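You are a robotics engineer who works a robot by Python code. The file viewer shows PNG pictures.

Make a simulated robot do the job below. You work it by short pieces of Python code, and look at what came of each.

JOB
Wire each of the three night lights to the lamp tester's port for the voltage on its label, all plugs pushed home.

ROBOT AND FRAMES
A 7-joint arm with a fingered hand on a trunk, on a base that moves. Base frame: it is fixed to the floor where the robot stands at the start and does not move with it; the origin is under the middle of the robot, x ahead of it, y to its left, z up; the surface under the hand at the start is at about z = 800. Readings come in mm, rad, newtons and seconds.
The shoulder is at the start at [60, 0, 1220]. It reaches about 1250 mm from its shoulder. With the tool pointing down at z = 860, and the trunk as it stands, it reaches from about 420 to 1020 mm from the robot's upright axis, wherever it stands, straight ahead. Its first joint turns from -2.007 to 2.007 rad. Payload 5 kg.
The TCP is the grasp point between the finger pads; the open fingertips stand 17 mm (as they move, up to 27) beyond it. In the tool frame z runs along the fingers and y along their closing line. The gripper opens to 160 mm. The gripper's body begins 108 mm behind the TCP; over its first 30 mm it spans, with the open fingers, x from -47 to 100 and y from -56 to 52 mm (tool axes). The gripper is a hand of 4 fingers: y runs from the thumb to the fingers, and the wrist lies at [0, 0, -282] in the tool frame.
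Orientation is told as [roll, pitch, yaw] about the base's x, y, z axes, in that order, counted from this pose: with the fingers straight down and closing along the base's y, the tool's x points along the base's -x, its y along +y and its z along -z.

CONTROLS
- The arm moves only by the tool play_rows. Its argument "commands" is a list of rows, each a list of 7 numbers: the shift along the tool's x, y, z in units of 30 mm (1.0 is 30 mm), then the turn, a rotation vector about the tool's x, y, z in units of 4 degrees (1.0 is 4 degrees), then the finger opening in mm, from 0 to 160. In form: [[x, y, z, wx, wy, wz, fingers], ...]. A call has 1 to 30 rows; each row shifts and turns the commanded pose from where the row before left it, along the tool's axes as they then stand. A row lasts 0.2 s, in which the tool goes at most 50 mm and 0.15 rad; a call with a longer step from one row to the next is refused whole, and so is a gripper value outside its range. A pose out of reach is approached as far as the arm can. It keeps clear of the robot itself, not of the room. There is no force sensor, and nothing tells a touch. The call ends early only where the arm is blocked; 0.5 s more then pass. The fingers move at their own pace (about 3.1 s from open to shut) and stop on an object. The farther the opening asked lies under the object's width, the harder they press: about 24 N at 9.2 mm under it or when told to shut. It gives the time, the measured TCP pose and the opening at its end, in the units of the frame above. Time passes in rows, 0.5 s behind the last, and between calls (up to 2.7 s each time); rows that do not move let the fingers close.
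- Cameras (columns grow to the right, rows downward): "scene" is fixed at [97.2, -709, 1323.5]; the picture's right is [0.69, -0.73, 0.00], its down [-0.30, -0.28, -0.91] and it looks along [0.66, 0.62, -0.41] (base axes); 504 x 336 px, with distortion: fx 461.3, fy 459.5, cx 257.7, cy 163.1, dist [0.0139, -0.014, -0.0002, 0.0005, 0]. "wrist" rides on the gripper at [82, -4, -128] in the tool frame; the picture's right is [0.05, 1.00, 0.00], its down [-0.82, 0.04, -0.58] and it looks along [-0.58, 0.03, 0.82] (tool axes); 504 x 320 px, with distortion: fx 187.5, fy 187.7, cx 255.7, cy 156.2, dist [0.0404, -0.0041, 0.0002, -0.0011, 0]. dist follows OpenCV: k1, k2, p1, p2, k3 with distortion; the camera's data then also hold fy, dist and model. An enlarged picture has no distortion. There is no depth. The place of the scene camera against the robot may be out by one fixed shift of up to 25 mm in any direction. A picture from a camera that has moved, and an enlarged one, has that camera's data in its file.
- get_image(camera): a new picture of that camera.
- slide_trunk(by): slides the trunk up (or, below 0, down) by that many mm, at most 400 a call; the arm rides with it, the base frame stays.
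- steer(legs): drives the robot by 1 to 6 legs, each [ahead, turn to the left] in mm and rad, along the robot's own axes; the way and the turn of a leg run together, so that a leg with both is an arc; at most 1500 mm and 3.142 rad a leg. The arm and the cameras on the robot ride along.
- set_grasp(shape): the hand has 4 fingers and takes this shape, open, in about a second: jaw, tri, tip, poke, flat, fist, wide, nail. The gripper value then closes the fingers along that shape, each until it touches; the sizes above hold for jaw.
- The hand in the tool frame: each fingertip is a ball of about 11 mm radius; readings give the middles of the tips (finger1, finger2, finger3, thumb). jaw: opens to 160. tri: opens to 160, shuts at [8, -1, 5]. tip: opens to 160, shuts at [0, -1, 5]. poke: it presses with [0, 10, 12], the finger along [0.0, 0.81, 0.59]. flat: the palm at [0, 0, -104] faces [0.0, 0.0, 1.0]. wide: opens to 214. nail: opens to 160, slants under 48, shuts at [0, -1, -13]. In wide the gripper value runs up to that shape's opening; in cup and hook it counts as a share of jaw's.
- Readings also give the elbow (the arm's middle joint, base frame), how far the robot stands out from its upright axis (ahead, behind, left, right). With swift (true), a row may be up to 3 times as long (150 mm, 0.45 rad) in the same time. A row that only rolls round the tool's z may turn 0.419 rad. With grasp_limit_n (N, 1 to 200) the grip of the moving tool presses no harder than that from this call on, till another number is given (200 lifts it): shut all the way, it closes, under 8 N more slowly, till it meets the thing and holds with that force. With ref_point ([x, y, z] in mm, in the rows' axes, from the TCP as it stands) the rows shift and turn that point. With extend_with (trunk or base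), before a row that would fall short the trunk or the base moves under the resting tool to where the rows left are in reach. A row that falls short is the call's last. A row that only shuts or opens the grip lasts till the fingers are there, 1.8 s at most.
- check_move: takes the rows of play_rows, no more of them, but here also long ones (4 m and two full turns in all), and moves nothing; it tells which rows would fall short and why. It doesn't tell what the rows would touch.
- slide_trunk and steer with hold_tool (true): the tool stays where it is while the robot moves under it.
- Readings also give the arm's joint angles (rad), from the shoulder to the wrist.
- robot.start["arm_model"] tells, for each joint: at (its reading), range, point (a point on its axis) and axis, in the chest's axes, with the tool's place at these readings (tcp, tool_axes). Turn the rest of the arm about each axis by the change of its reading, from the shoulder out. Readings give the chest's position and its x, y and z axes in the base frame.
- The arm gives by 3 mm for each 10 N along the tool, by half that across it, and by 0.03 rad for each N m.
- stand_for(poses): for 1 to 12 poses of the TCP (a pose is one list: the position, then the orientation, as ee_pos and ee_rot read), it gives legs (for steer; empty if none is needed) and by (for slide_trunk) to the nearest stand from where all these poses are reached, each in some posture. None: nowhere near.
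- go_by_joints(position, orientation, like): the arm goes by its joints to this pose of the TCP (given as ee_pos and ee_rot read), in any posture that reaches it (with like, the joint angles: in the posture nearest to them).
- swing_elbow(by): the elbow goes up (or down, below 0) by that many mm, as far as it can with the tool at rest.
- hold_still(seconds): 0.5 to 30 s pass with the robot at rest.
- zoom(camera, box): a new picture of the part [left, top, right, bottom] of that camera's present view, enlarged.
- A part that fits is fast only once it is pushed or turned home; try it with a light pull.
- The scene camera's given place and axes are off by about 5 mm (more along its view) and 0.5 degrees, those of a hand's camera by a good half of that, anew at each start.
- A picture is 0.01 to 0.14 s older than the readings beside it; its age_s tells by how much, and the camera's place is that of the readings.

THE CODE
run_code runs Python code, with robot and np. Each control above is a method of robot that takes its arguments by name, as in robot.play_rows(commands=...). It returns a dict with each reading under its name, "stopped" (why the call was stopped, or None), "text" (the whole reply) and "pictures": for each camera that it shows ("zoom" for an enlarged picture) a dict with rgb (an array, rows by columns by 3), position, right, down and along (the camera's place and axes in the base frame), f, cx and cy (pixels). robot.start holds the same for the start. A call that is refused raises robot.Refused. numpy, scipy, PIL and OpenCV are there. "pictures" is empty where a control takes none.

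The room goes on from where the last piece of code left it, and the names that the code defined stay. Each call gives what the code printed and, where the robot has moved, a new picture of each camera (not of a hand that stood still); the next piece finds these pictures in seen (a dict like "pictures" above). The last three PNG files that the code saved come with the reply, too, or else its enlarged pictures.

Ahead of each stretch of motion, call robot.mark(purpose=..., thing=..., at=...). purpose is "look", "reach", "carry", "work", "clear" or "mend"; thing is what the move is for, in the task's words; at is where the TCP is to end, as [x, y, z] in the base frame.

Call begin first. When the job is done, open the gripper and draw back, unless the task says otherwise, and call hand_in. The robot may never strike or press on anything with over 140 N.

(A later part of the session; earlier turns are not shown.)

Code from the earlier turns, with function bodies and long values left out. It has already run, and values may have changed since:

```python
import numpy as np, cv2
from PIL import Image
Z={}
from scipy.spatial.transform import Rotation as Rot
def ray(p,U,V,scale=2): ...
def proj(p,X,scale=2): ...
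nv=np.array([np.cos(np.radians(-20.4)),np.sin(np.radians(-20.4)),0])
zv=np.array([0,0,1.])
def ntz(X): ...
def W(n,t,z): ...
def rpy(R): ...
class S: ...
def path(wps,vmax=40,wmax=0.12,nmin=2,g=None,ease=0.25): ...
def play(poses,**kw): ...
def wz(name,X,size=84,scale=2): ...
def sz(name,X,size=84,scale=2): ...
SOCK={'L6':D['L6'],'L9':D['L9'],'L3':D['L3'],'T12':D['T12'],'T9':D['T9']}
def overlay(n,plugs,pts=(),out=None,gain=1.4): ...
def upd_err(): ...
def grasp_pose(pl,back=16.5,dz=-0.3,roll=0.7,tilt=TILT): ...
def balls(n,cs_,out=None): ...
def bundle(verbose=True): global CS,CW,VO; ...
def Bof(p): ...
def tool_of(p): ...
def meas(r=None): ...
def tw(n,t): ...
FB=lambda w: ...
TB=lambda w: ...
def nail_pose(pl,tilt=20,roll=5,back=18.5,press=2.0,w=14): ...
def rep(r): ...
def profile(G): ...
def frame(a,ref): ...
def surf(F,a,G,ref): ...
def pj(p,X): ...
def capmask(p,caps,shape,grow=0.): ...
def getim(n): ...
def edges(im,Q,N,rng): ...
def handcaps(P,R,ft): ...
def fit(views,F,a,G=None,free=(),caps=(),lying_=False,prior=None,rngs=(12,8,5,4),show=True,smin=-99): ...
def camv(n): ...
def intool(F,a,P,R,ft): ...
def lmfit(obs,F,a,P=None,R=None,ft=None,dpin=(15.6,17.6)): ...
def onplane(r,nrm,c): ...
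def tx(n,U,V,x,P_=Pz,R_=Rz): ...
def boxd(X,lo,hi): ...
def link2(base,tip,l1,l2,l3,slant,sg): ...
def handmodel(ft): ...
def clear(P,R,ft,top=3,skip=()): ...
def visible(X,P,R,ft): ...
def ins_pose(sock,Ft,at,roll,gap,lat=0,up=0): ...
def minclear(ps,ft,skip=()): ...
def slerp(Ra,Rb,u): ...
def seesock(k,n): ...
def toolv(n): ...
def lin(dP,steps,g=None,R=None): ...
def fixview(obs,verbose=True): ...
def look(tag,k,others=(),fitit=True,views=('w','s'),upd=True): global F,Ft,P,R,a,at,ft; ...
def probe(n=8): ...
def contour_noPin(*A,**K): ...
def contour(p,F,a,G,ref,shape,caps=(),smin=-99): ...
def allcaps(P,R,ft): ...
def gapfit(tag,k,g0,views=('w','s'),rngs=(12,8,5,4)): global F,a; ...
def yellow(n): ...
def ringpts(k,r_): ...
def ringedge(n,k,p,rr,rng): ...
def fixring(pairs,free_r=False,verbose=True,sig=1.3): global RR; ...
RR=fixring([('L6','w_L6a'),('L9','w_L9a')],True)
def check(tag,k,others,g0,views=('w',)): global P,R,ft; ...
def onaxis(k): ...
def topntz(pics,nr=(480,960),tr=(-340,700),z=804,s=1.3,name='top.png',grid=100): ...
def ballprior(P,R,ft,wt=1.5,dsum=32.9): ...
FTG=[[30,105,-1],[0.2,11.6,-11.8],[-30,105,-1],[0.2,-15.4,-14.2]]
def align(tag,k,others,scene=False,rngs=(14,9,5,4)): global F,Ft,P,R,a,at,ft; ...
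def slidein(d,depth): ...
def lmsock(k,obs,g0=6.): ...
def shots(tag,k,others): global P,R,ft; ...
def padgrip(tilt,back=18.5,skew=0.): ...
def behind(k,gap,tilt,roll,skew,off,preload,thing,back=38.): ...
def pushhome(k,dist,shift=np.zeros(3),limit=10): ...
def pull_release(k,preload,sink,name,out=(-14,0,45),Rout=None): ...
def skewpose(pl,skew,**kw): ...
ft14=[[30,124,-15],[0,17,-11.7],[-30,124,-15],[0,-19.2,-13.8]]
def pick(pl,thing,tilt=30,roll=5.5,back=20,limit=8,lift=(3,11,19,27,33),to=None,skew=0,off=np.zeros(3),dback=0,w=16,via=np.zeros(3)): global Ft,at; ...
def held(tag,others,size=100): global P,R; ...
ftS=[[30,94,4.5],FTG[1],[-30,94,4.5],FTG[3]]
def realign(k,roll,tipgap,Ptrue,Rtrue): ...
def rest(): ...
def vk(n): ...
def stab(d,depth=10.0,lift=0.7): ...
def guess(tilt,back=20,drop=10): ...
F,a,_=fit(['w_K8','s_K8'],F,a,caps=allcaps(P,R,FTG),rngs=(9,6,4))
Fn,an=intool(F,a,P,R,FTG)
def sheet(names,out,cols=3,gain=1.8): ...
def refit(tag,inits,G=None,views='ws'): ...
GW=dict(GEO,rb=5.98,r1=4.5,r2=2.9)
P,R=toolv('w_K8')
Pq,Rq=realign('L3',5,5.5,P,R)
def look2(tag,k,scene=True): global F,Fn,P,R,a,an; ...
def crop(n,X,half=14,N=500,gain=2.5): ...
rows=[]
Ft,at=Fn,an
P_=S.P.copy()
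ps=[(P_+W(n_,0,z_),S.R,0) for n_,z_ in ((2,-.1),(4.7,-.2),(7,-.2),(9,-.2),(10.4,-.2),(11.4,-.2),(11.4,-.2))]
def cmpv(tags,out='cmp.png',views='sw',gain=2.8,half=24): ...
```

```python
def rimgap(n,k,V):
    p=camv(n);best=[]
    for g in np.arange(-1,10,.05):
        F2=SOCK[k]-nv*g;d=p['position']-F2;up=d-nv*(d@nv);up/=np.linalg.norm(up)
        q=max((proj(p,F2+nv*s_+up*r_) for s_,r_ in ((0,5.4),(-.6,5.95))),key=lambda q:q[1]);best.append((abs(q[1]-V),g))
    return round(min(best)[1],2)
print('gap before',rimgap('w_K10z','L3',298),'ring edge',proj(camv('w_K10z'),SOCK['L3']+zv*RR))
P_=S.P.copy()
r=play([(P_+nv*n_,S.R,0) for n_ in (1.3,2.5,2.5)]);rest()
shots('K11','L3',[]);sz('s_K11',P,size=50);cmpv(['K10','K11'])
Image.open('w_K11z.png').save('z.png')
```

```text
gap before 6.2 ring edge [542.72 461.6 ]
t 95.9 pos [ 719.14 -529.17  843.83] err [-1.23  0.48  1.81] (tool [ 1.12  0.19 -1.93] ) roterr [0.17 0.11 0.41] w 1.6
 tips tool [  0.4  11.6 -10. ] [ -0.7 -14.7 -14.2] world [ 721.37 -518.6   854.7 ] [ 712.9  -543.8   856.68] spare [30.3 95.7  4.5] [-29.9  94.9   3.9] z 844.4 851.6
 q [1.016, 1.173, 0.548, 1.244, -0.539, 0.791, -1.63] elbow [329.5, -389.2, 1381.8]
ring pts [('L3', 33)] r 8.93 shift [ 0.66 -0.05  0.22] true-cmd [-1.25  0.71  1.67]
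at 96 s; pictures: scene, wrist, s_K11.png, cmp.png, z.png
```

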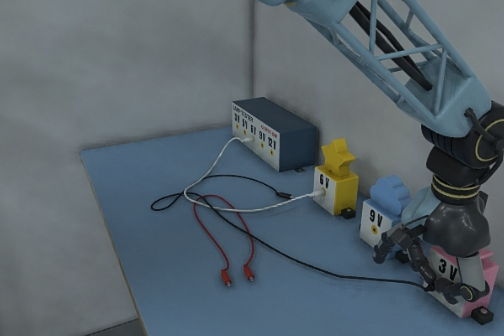

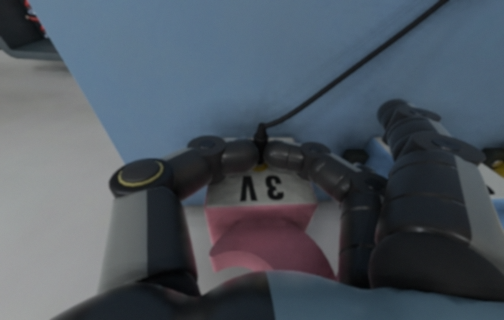

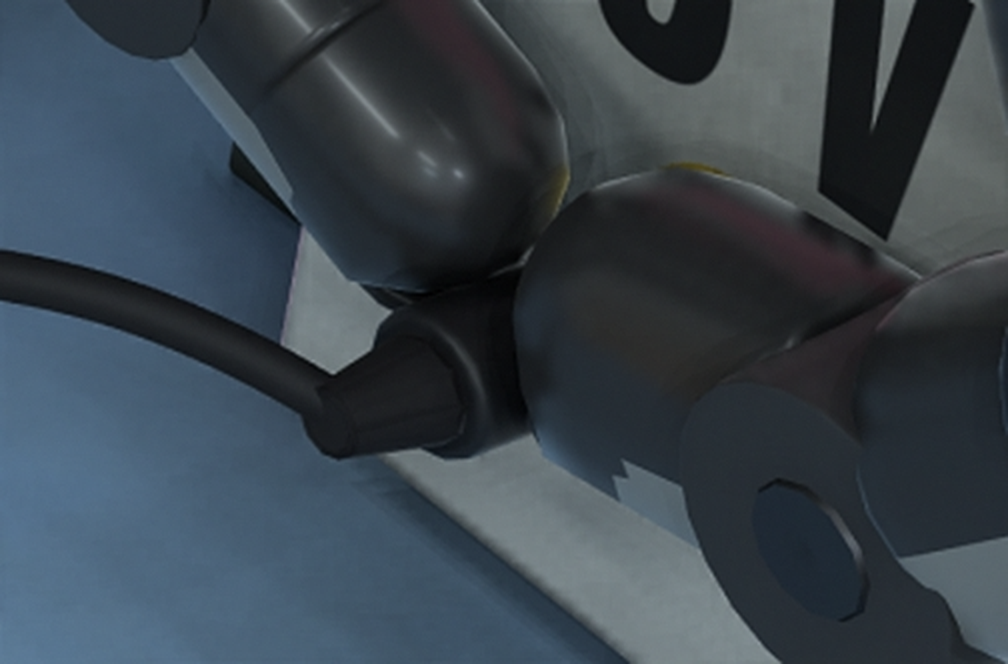

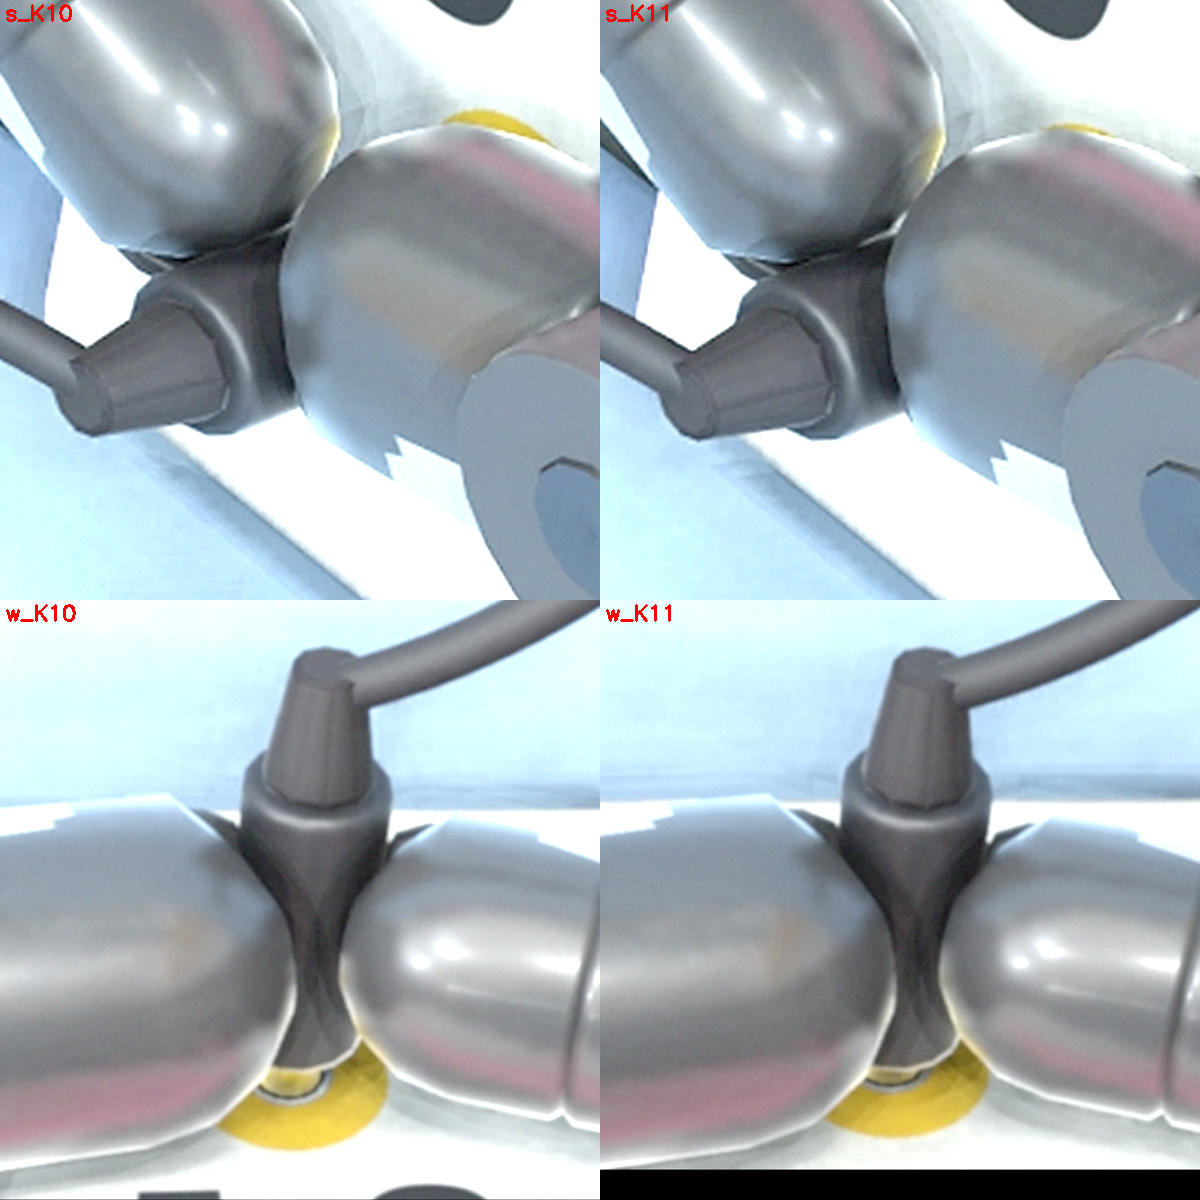

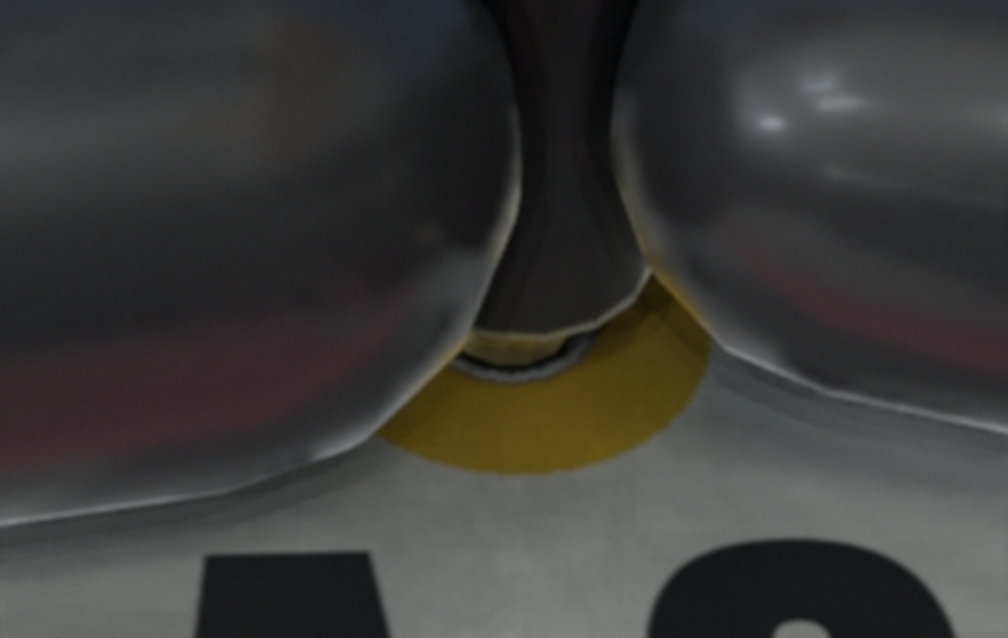

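```python
print('gap now',rimgap('w_K11z','L3',337))
sheet(['w_C4','w_C5','w_A4z','w_A5z','w_K11z','w_K11'],'sh3.png',cols=3,gain=1.5)
Image.open('w_A4z.png').save('z.png')
for n in ('w_C4','w_C5'): print(n,proj(camv(n),SOCK['L6']+zv*RR))
Image.open('w_C4.png').save('z2.png')
```

```text
gap now 4.65
w_C4 [475.15 543.17]
w_C5 [474.41 526.34]
at 96 s; pictures: sh3.png, z.png, z2.png
```

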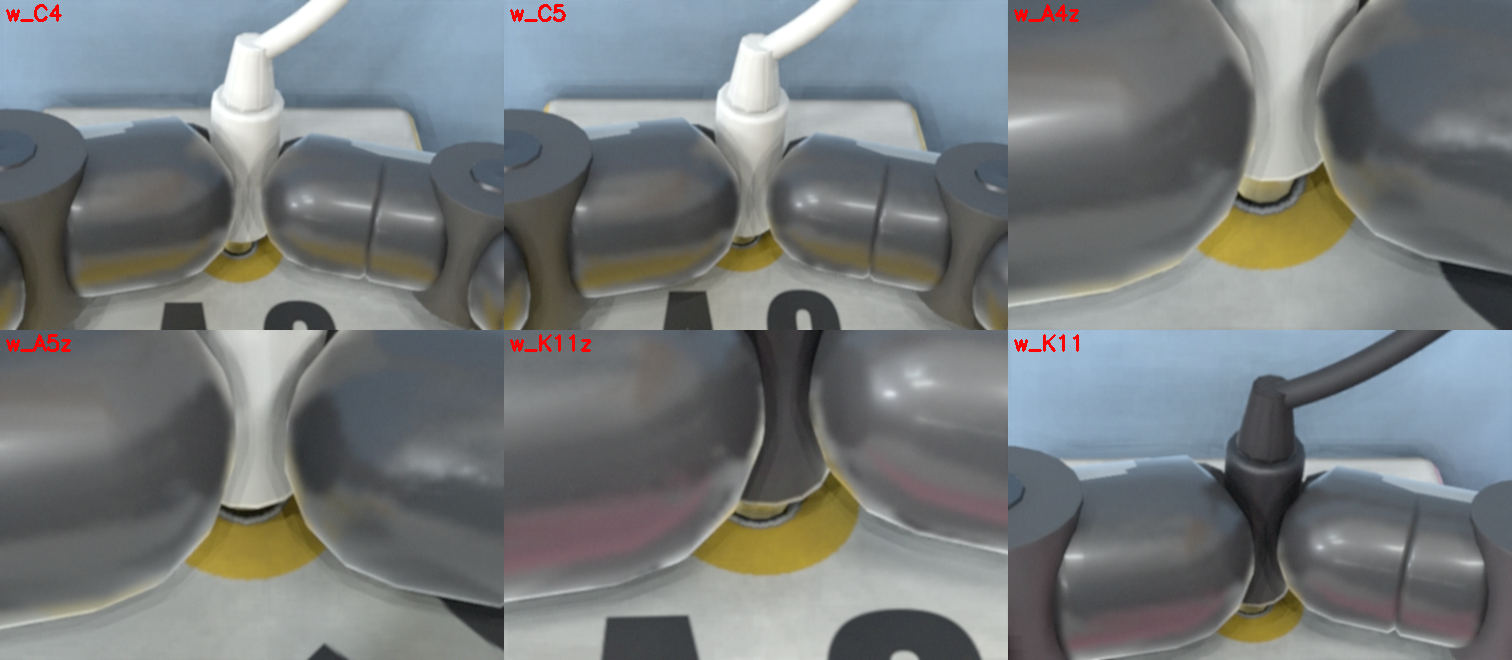

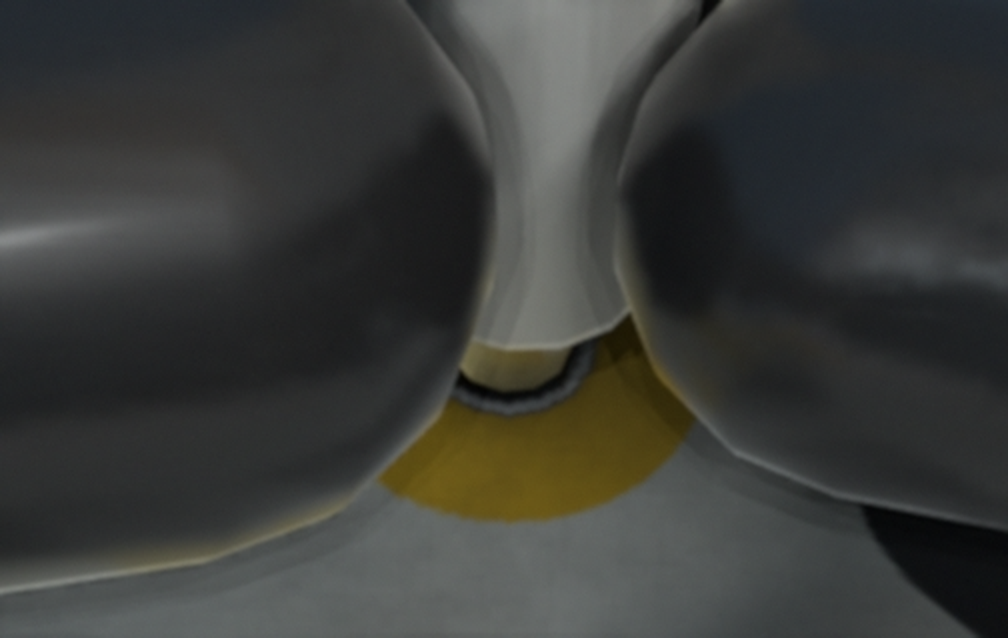

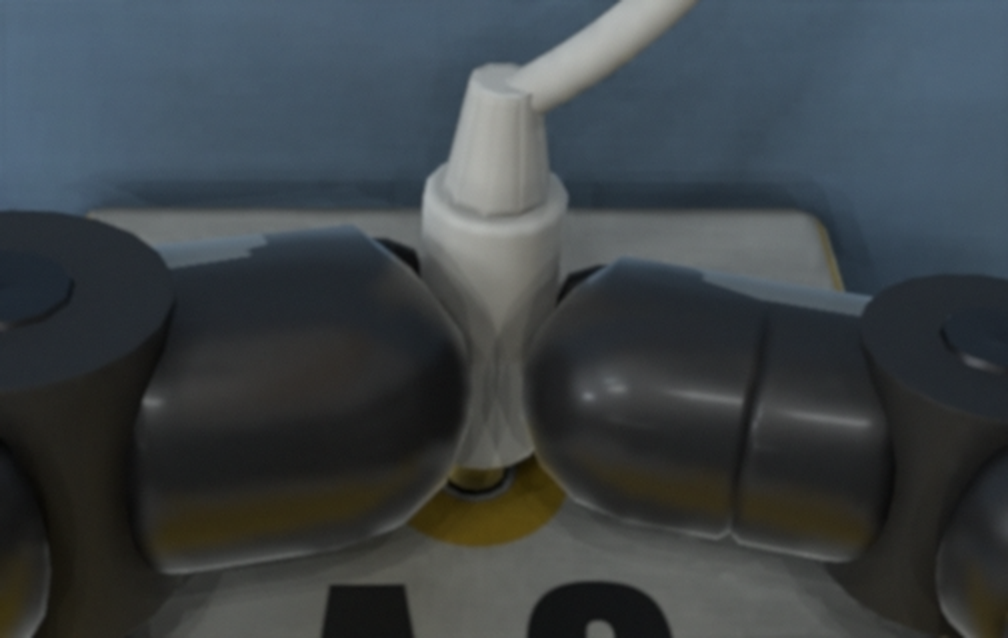

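```python
print('white at release',rimgap('w_A5z','T6',349),rimgap('w_C5','L6',460))
off=W(1.5,1.0,0.4)
ps=behind('L3',4.7,25,10,0,off,2.0,'pads behind the black plug at the 3 V lamp')
for p,R_,g in ps: print(ntz(p+off).round(1),clear(p+off,R_,ft14,3))
pe,Re,_=ps[-1]
print('at home',clear(pe+off+nv*7,Re,ftS,4),ftS)
```

```text
white at release 5.05 5.1
[ 859.3 -244.3  842.4] [(-6.2, 'front', 'L9'), (2.3, 'palm', 'L3top'), (2.8, 'front', 'L9fig')]
[ 859.3 -244.3  842.4] [(-6.2, 'front', 'L9'), (2.3, 'palm', 'L3top'), (2.8, 'front', 'L9fig')]
[ 857.8 -244.2  842.3] [(-5.8, 'front', 'L9'), (3.2, 'front', 'L9fig'), (7.9, 'palm', 'L3top')]
[ 853.9 -243.9  841. ] [(-4.9, 'front', 'L9'), (5.6, 'front', 'L9fig'), (15.0, 'thumb', 'L3')]
[ 849.4 -243.5  838.5] [(-3.1, 'front', 'L9'), (10.1, 'front', 'L9fig'), (20.2, 'front', 'L9top')]
[ 844.7 -243.2  833.6] [(1.6, 'front', 'L9'), (16.4, 'front', 'L9fig'), (25.3, 'front', 'L9top')]
[ 842.9 -243.   831.3] [(3.8, 'front', 'L9'), (19.0, 'front', 'L9fig'), (25.3, 'thumb', 'table')]
at home [(18.5, 'rear', 'table'), (20.3, 'front', 'L3'), (22.3, 'thumb', 'L3'), (22.6, 'finger', 'L3')] [[30, 94, 4.5], [0.2, 11.6, -11.8], [-30, 94, 4.5], [0.2, -15.4, -14.2]]
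at 96 s; pictures: none, as the robot has not moved
```

```python
def ftg(g):
    y=np.interp(g,[-8,0,7,14,30],[94,107,117,124,132]);z=np.interp(g,[-8,0,7,14,30],[4.5,-2.5,-9.5,-15,-22]);w=max(g,3.3)
    return [[30,y,z],[0,10+w/2,-11.7],[-30,y,z],[0,-12.2-w/2,-13.8]]
def behind2(k,gap,tilt,roll,skew,off,preload,back=38.,g1=7.5,g2=12):
    Fq,aq=padgrip(tilt,back,skew);Pq,Rq=ins_pose(SOCK[k],Fq,aq,roll,gap,up=-0.2)
    S0=S.P.copy();P1=S.P-nv*preload;ps=[(P1,S.R,g1),(P1,S.R,g1)];S.P=P1
    Pq=Pq-off;d=Pq-P1;dn=d@nv;rest_=d-nv*dn
    q=path([(P1+nv*dn*.62+rest_*.1,slerp(S.R,Rq,.45)),(Pq,Rq)],vmax=7,wmax=0.1,g=g1);S.P=S0
    return ps+[(p,R_,g2 if (p-P1)@nv<dn*.25 else g1) for p,R_,g in q]
ps=behind2('L3',4.7,25,10,4,off,2.0)
for p,R_,g in ps: print(ntz(p+off).round(1),g,clear(p+off,R_,ftg(g),3), 'plug axis in tool at x=0:',(R_.T@(SOCK['L3']+nv*((p+off-SOCK['L3'])@nv)-p-off)).round(1))
pe,Re,_=ps[-1]
print('at home',clear(pe+off+nv*7,Re,ftS,4))
```

```text
[ 859.3 -244.3  842.4] 7.5 [(-0.1, 'front', 'L9'), (2.3, 'palm', 'L3top'), (5.9, 'front', 'L3fig')] plug axis in tool at x=0: [-0.1 -1.1 -0.7]
[ 859.3 -244.3  842.4] 7.5 [(-0.1, 'front', 'L9'), (2.3, 'palm', 'L3top'), (5.9, 'front', 'L3fig')] plug axis in tool at x=0: [-0.1 -1.1 -0.7]
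[ 856.7 -244.4  842.4] 7.5 [(0.1, 'front', 'L9'), (8.7, 'palm', 'L3top'), (9.7, 'thumb', 'L3')] plug axis in tool at x=0: [-0.1 -1.  -0.8]
[ 850.6 -244.3  841.7] 12 [(-2.5, 'front', 'L9'), (11.6, 'front', 'L9fig'), (17.0, 'thumb', 'L3')] plug axis in tool at x=0: [-0.3 -1.  -1.5]
[ 846.4 -243.7  839.5] 12 [(2.9, 'front', 'L9'), (18.0, 'front', 'L9fig'), (22.3, 'thumb', 'L3')] plug axis in tool at x=0: [-1.2 -1.2 -3.6]
[ 843.5 -243.   834.2] 12 [(8.8, 'front', 'L9'), (24.7, 'front', 'L9fig'), (26.2, 'thumb', 'L3')] plug axis in tool at x=0: [-3.6 -1.  -8.5]
[ 842.8 -242.6  831.7] 12 [(10.8, 'front', 'L9'), (25.8, 'thumb', 'table'), (27.0, 'front', 'L9fig')] plug axis in tool at x=0: [ -4.9  -0.8 -10.6]
at home [(18.6, 'rear', 'table'), (20.6, 'thumb', 'L3'), (22.0, 'front', 'L9'), (23.6, 'finger', 'L3')]
at 96 s; pictures: none, as the robot has not moved
```

```python
ps=[(p,R_,6.8 if i<4 else 12) for i,(p,R_,g) in enumerate(ps)]
robot.mark(purpose='work',thing='pads behind the black plug at the 3 V lamp',at=[float(v) for v in ps[-1][0]])
r=play(ps);rest()
shots('K12','L3',['L9']);sz('s_K12',SOCK['L3']-nv*25,size=50)
overlay('w_K12',[(SOCK['L3']-nv*4.7,nv)],gain=2.2);overlay('s_K12',[(SOCK['L3']-nv*4.7,nv)],gain=2.2)
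```

```text
t 97.8 pos [ 705.4  -520.8   831.77] err [1.75 0.82 0.48] (tool [-1.39  1.36  0.38] ) roterr [-0.17  0.14  0.13] w 12.2
 tips tool [  0.2  16.4 -11.7] [  0.1 -18.4 -13.8] world [ 704.73 -505.52  844.89] [ 693.61 -538.32  840.88] spare [ 30.  123.4 -13.6] [-29.9 121.4 -12.4] z 852.2 876.1
 q [1.211, 1.147, 0.637, 1.536, -0.564, 0.325, -1.703] elbow [249.5, -429.0, 1395.8]
ring pts [('L3', 66), ('L9', 90)] r 8.93 shift [ 0.21 -0.03  2.1 ] true-cmd [2.58 1.39 0.7 ]
at 100 s; pictures: scene, wrist, s_K12.png, w_K12_o.png, s_K12_o.png
```

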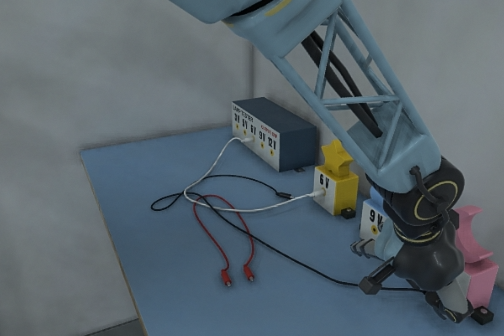

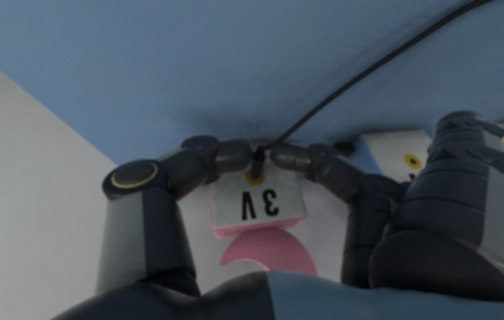

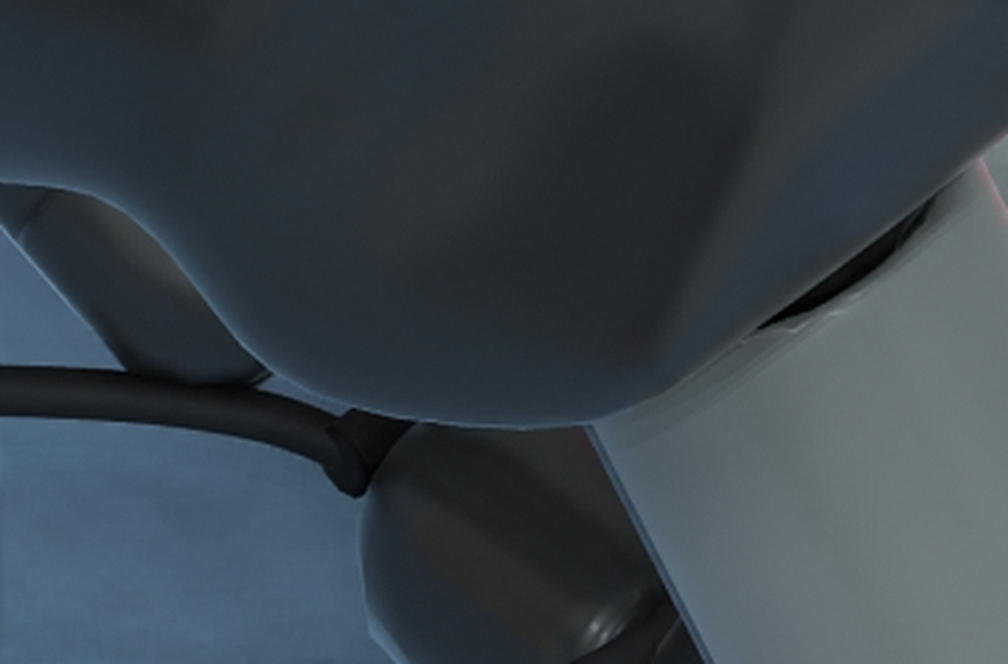

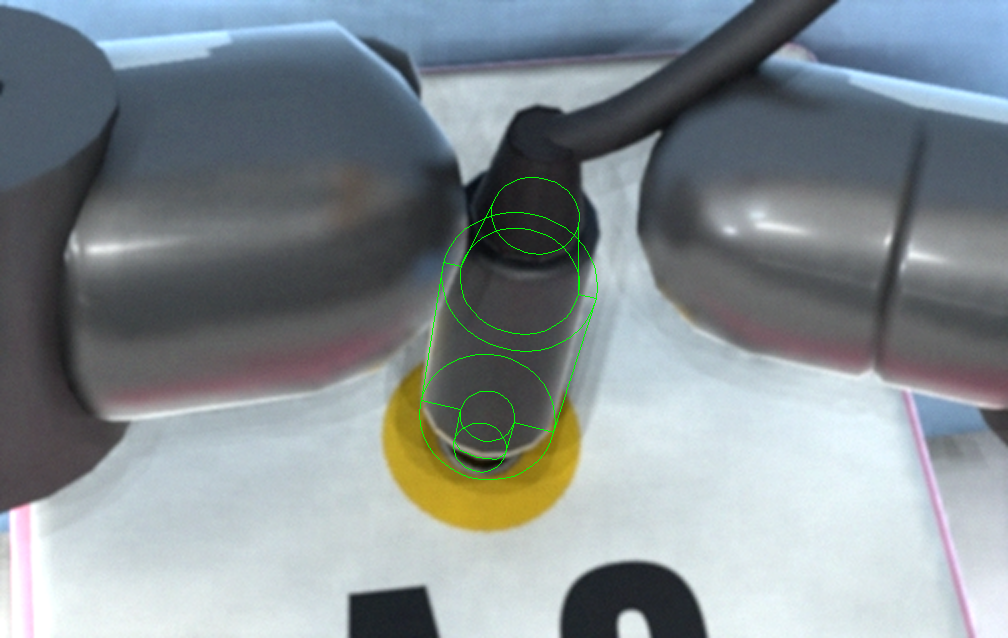

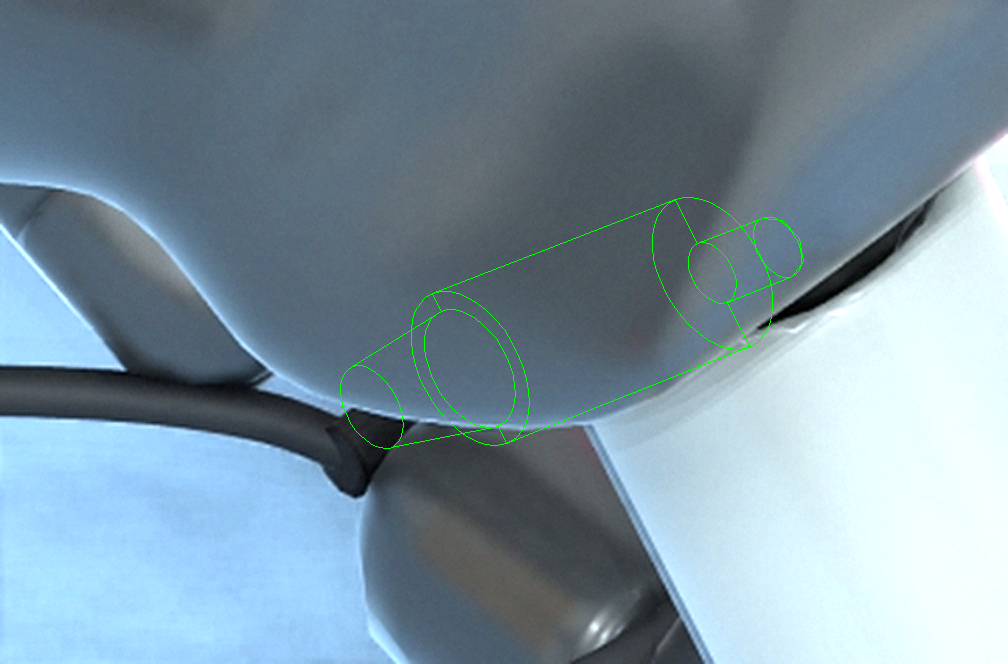

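```python
F,a=lmsock('L3',[('w_K12','boot',538,132),('w_K12','back',531,224),('w_K12','rim',490,455),('s_K12','boot',347,460)])
P,R=toolv('w_K12');ft=S.last['fingertips']
print('boot end',ntz(F-a*36-SOCK['L3']),'shoulder',ntz(F-a*26-SOCK['L3']))
print('balls',ntz(P+R@np.array(ft[1])-SOCK['L3']),ntz(P+R@np.array(ft[3])-SOCK['L3']),'pad mid',ntz(P+R@np.array([0.2,-0.6,-12.8])-SOCK['L3']))
overlay('w_K12',[(F,a)],gain=2.2)
```

```text
gap 4.61 yaw -2.1 pitch 9.4 off [ 0.2  -0.27] res [ 1.8  1.  -2.4 -0.2  1.3 -1.1  1.2  0.8 -1.1 -0.1  0.3]
boot end [-40.04   1.69  -6.87] shoulder [-30.18   1.33  -5.25]
balls [-42.02  17.3    2.04] [-40.98 -17.31  -2.01] pad mid [-41.59   0.38   0.11]
at 100 s; pictures: w_K12_o.png
```

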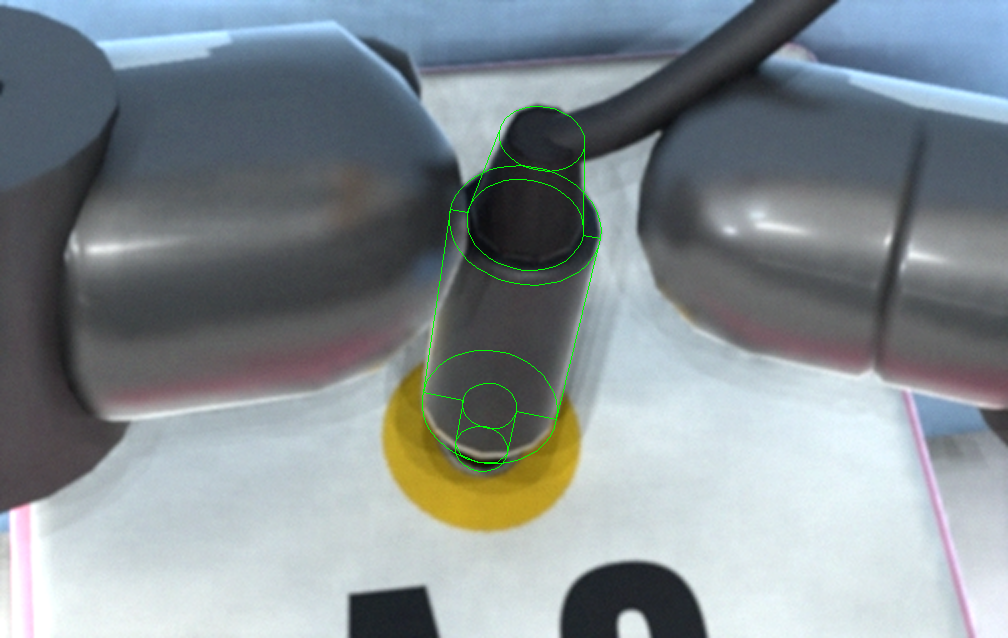

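```python
def tricurve(nw,pw,ns,pscurve):
    from scipy.interpolate import interp1d
    pscurve=np.array(pscurve,float);f=interp1d(np.linspace(0,1,len(pscurve)),pscurve,axis=0,kind='quadratic');out=[]
    for u in pw:
        o1,d1=ray(camv(nw),*u);best=None
        for s_ in np.linspace(0,1,200):
            o2,d2=ray(camv(ns),*f(s_));A=np.array([d1,-d2]).T;t_=np.linalg.lstsq(A,o2-o1,rcond=None)[0];X=o1+d1*t_[0];e=np.linalg.norm(X-o2-d2*t_[1])
            if best is None or e<best[0]: best=(e,X)
        out.append(best)
    return out
fb=P+R@np.array(ft[1])
for e,X in tricurve('w_K12',[(570,137),(630,122),(690,88),(750,42),(800,5)],'s_K12',[(335,450),(280,422),(200,402),(100,392),(0,390)]):
    print(round(e,1),ntz(X-SOCK['L3']).round(1),'to finger ball',np.linalg.norm(X-fb).round(1),'tool',(R.T@(X-P)).round(1))
```

```text
0.0 [-40.2   3.7  -6.4] to finger ball 16.1 tool [ 1.7  1.5 -5.8]
0.0 [-43.6   7.5  -5.2] to finger ball 12.3 tool [ 4.5  5.6 -7.7]
0.0 [-45.   12.   -6.9] to finger ball 10.8 tool [ 6.5  9.8 -6. ]
0.0 [-37.3  20.2 -15.6] to finger ball 18.5 tool [ 3.5 15.9  6.5]
0.0 [-34.9  26.  -20.5] to finger ball 25.1 tool [ 3.5 20.7 12.8]
at 100 s; pictures: none, as the robot has not moved
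```

```python
def home2(k,shift,rise,dist,limit=10,sink=1.3):
    Pc=S.P+shift;robot.mark(purpose='work',thing='plug home in socket '+k,at=[float(v) for v in Pc+rise+nv*dist])
    ps=[(S.P+shift*.6,S.R,S.g),(Pc,S.R,min(S.g,10)),(Pc,S.R,0),(Pc,S.R,0)]
    ps+=[(Pc+rise*u+nv*dist*v+zv*sink*v,S.R,0) for u,v in ((.4,.04),(.85,.15),(1,.4),(1,.66),(1,.88),(1,1),(1,1))]
    return play(ps,grasp_limit_n=limit)
r=home2('L3',W(1.7,1.1,-4.8),W(0,-1.4,6.2),9.8);rest()
shots('K13','L3',['L9']);sz('s_K13',SOCK['L3']-nv*25,size=50)
overlay('w_K13',[(SOCK['L3'],nv)],gain=2.2);Image.open('w_K13z.png').save('z.png')
```

```text
t 103.4 pos [ 710.56 -524.53  832.04] err [-3.77  1.37 -1.95] (tool [ 4.45 -0.15  0.07] ) roterr [-0.04  0.49  0.25] w 2.4
 tips tool [ -0.3   9.2 -12.7] [  0.2 -15.3 -14.3] world [ 707.8  -516.25  845.07] [ 699.47 -539.16  842.12] spare [30.  95.3  4.3] [-30.1 101.6   1.9] z 831.9 860.2
 q [1.204, 1.155, 0.642, 1.51, -0.56, 0.347, -1.707] elbow [250.8, -430.3, 1389.5]
ring pts [('L3', 56), ('L9', 0)] r 8.93 shift [1.27 1.53 1.28] true-cmd [-2.25  1.32 -1.02]
at 103 s; pictures: scene, wrist, s_K13.png, w_K13_o.png, z.png
```

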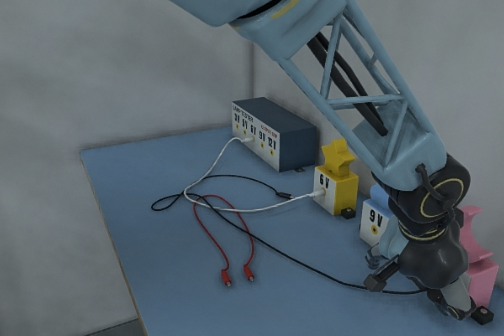

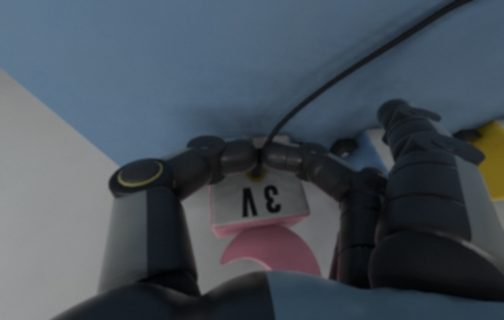

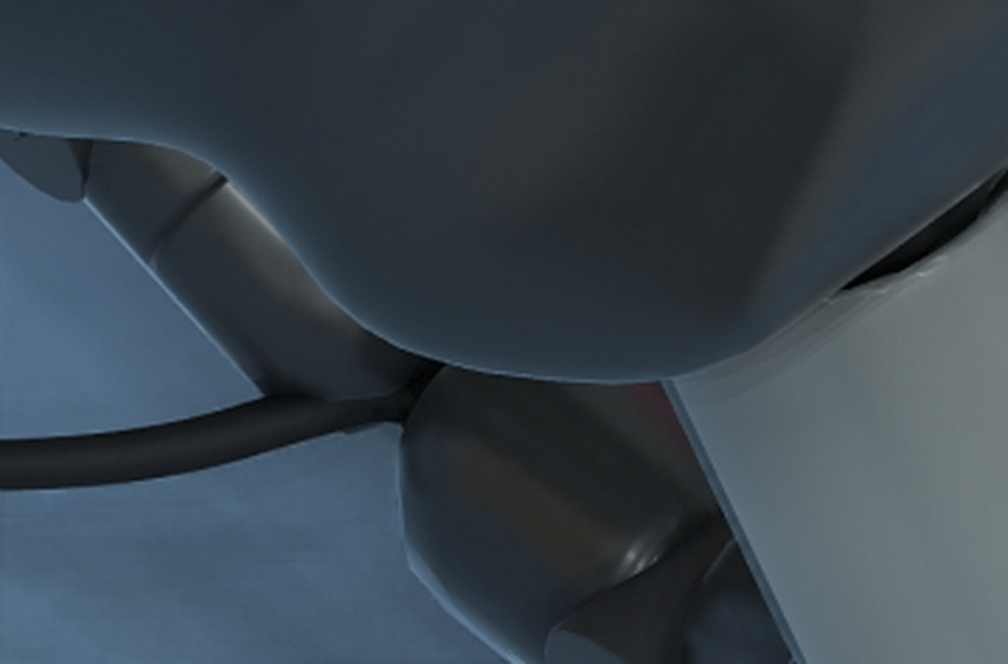

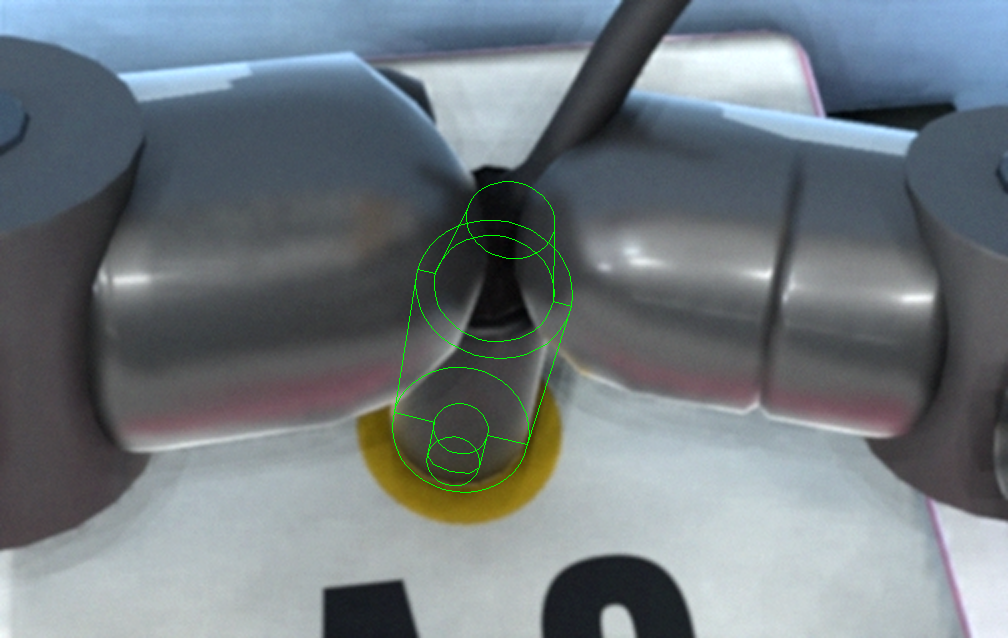

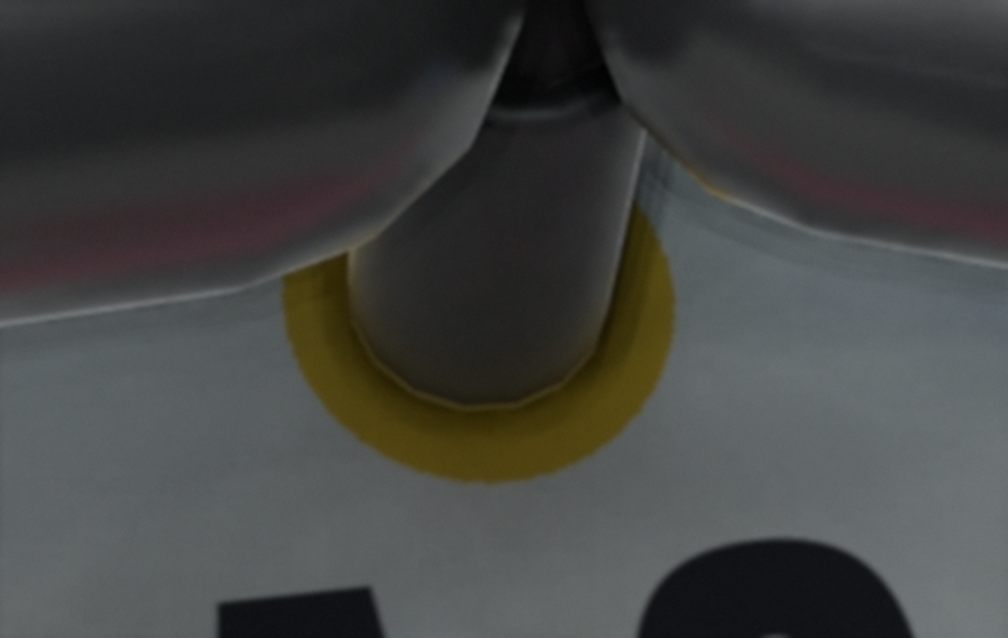

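```python
print('gap',rimgap('w_K13z','L3',408),proj(camv('w_K13z'),SOCK['L3']+zv*RR))
F,a=lmsock('L3',[('w_K13','boot',495,203),('w_K13z','rim',480,408)],g0=1)
def ringcrop(n,k,half=14,gain=2.): return crop(n,SOCK[k],half=half,gain=gain)
Image.fromarray(np.hstack([ringcrop('w_C10','L6'),ringcrop('w_A8z','T6'),ringcrop('w_K13z','L3',gain=3)])).save('cmp.png')
overlay('w_K13z',[(SOCK['L3'],nv)],gain=2.5)
```

```text
gap 0.2 [508.97 480.01]
gap 0.26 yaw 1.6 pitch 1.7 off [-0.  0.] res [ 0.   0.  -0.  -0.   0.   0.1  0.1]
at 103 s; pictures: cmp.png, w_K13z_o.png
```

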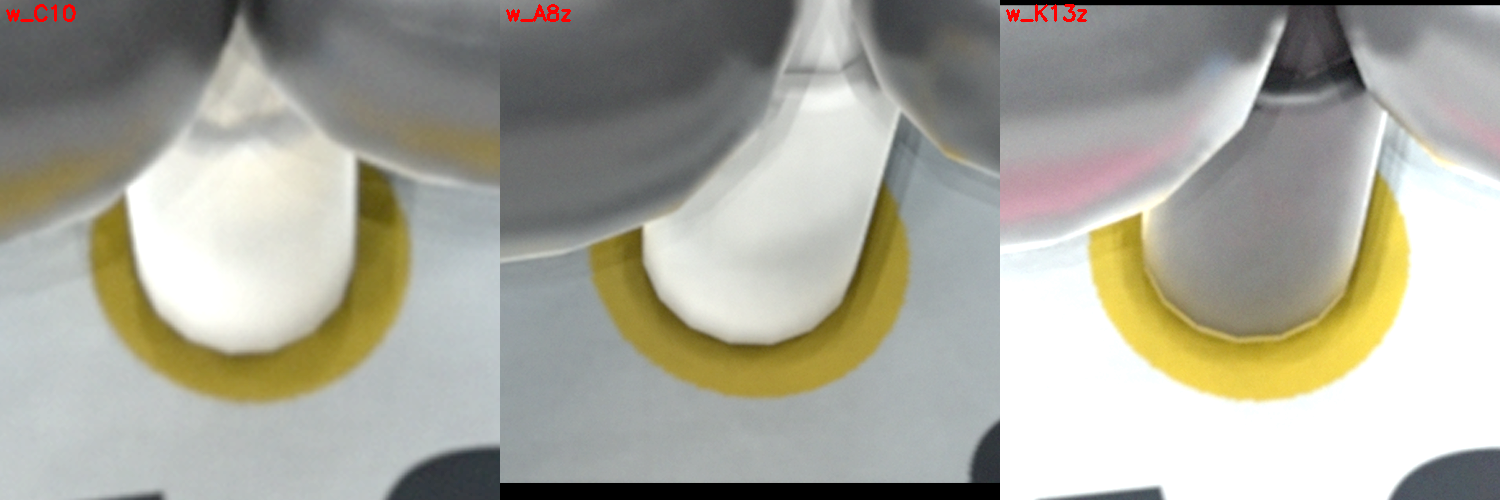

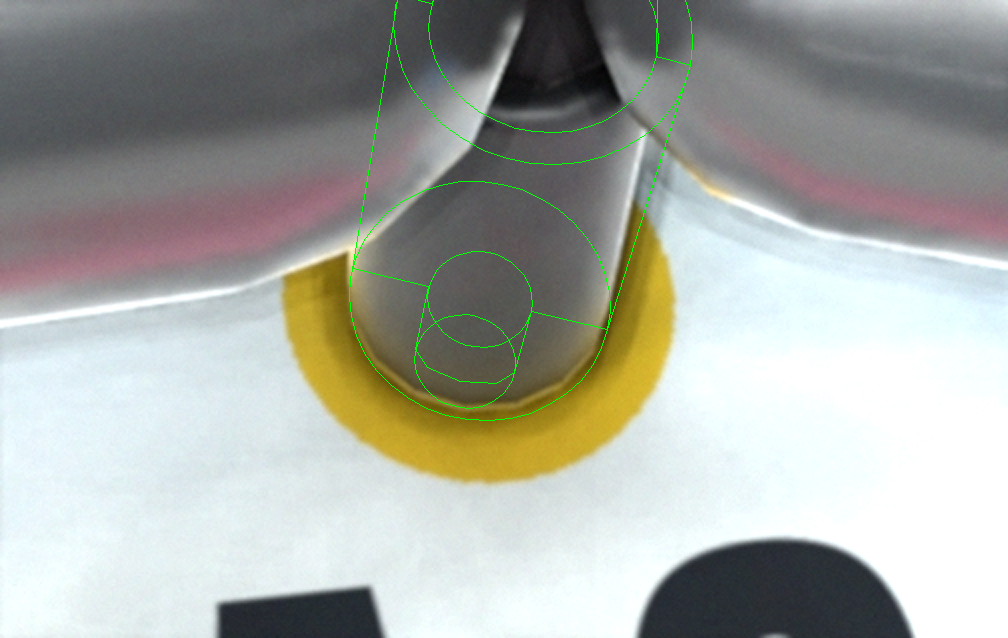

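```python
P_=S.P.copy()
r=play([(P_+W(.6,.5,1.0),S.R,0),(P_+W(2.2,.7,1.8),S.R,0),(P_+W(2.2,.7,1.8),S.R,0)]);rest()
shots('K14','L3',[])
Image.fromarray(np.hstack([ringcrop('w_A8z','T6'),ringcrop('w_K13z','L3',gain=3),ringcrop('w_K14z','L3',gain=3)])).save('cmp.png')
def prof(n,k):
    p=camv(n);im=cv2.resize(Z[n]['rgb'],None,fx=2,fy=2,interpolation=cv2.INTER_CUBIC).astype(float);d=p['position']-SOCK[k];up=d-nv*(d@nv);up/=np.linalg.norm(up)
    rr=np.arange(0,11,.05);Q=pj(p,SOCK[k]+rr[:,None]*up);from scipy.ndimage import map_coordinates as mc
    c=np.array([mc(im[...,i],[Q[:,1],Q[:,0]],order=1) for i in range(3)]);y=(c[1]-c[2])/(c.sum(0)+1);m=y>y.max()*.6
    print(n,'yellow from r',rr[m].min().round(2),'to',rr[m].max().round(2),'width',(rr[m].max()-rr[m].min()).round(2),'view deg',np.degrees(np.arcsin(-(d@nv)/np.linalg.norm(d))).round(0))
for n,k in (('w_C10','L6'),('w_A8z','T6'),('w_K13z','L3'),('w_K14z','L3')): prof(n,k)
```

```text
t 104.1 pos [ 712.6  -525.16  834.37] err [-4.03  0.86 -1.42] (tool [ 4.28 -0.64 -0.53] ) roterr [-0.07  0.44 -0.1 ] w 2.6
 tips tool [  0.1   9.8 -12.2] [  0.2 -15.3 -14.3] world [ 709.95 -516.14  846.88] [ 701.41 -539.71  844.44] spare [30.  95.3  4.3] [-30.1 101.6   1.9] z 834.2 862.5
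 q [1.203, 1.155, 0.642, 1.508, -0.56, 0.349, -1.705] elbow [256.5, -429.9, 1389.8]
ring pts [('L3', 52)] r 8.93 shift [0.8  0.33 1.57] true-cmd [-2.63  0.42 -1.76]
w_C10 yellow from r 6.4 to 8.8 width 2.4 view deg 66.0
w_A8z yellow from r 5.95 to 8.85 width 2.9 view deg 61.0
w_K13z yellow from r 5.5 to 8.8 width 3.3 view deg 65.0
w_K14z yellow from r 5.5 to 8.8 width 3.3 view deg 64.0
at 104 s; pictures: scene, wrist, w_K14.png, w_K14z.png, cmp.png
```

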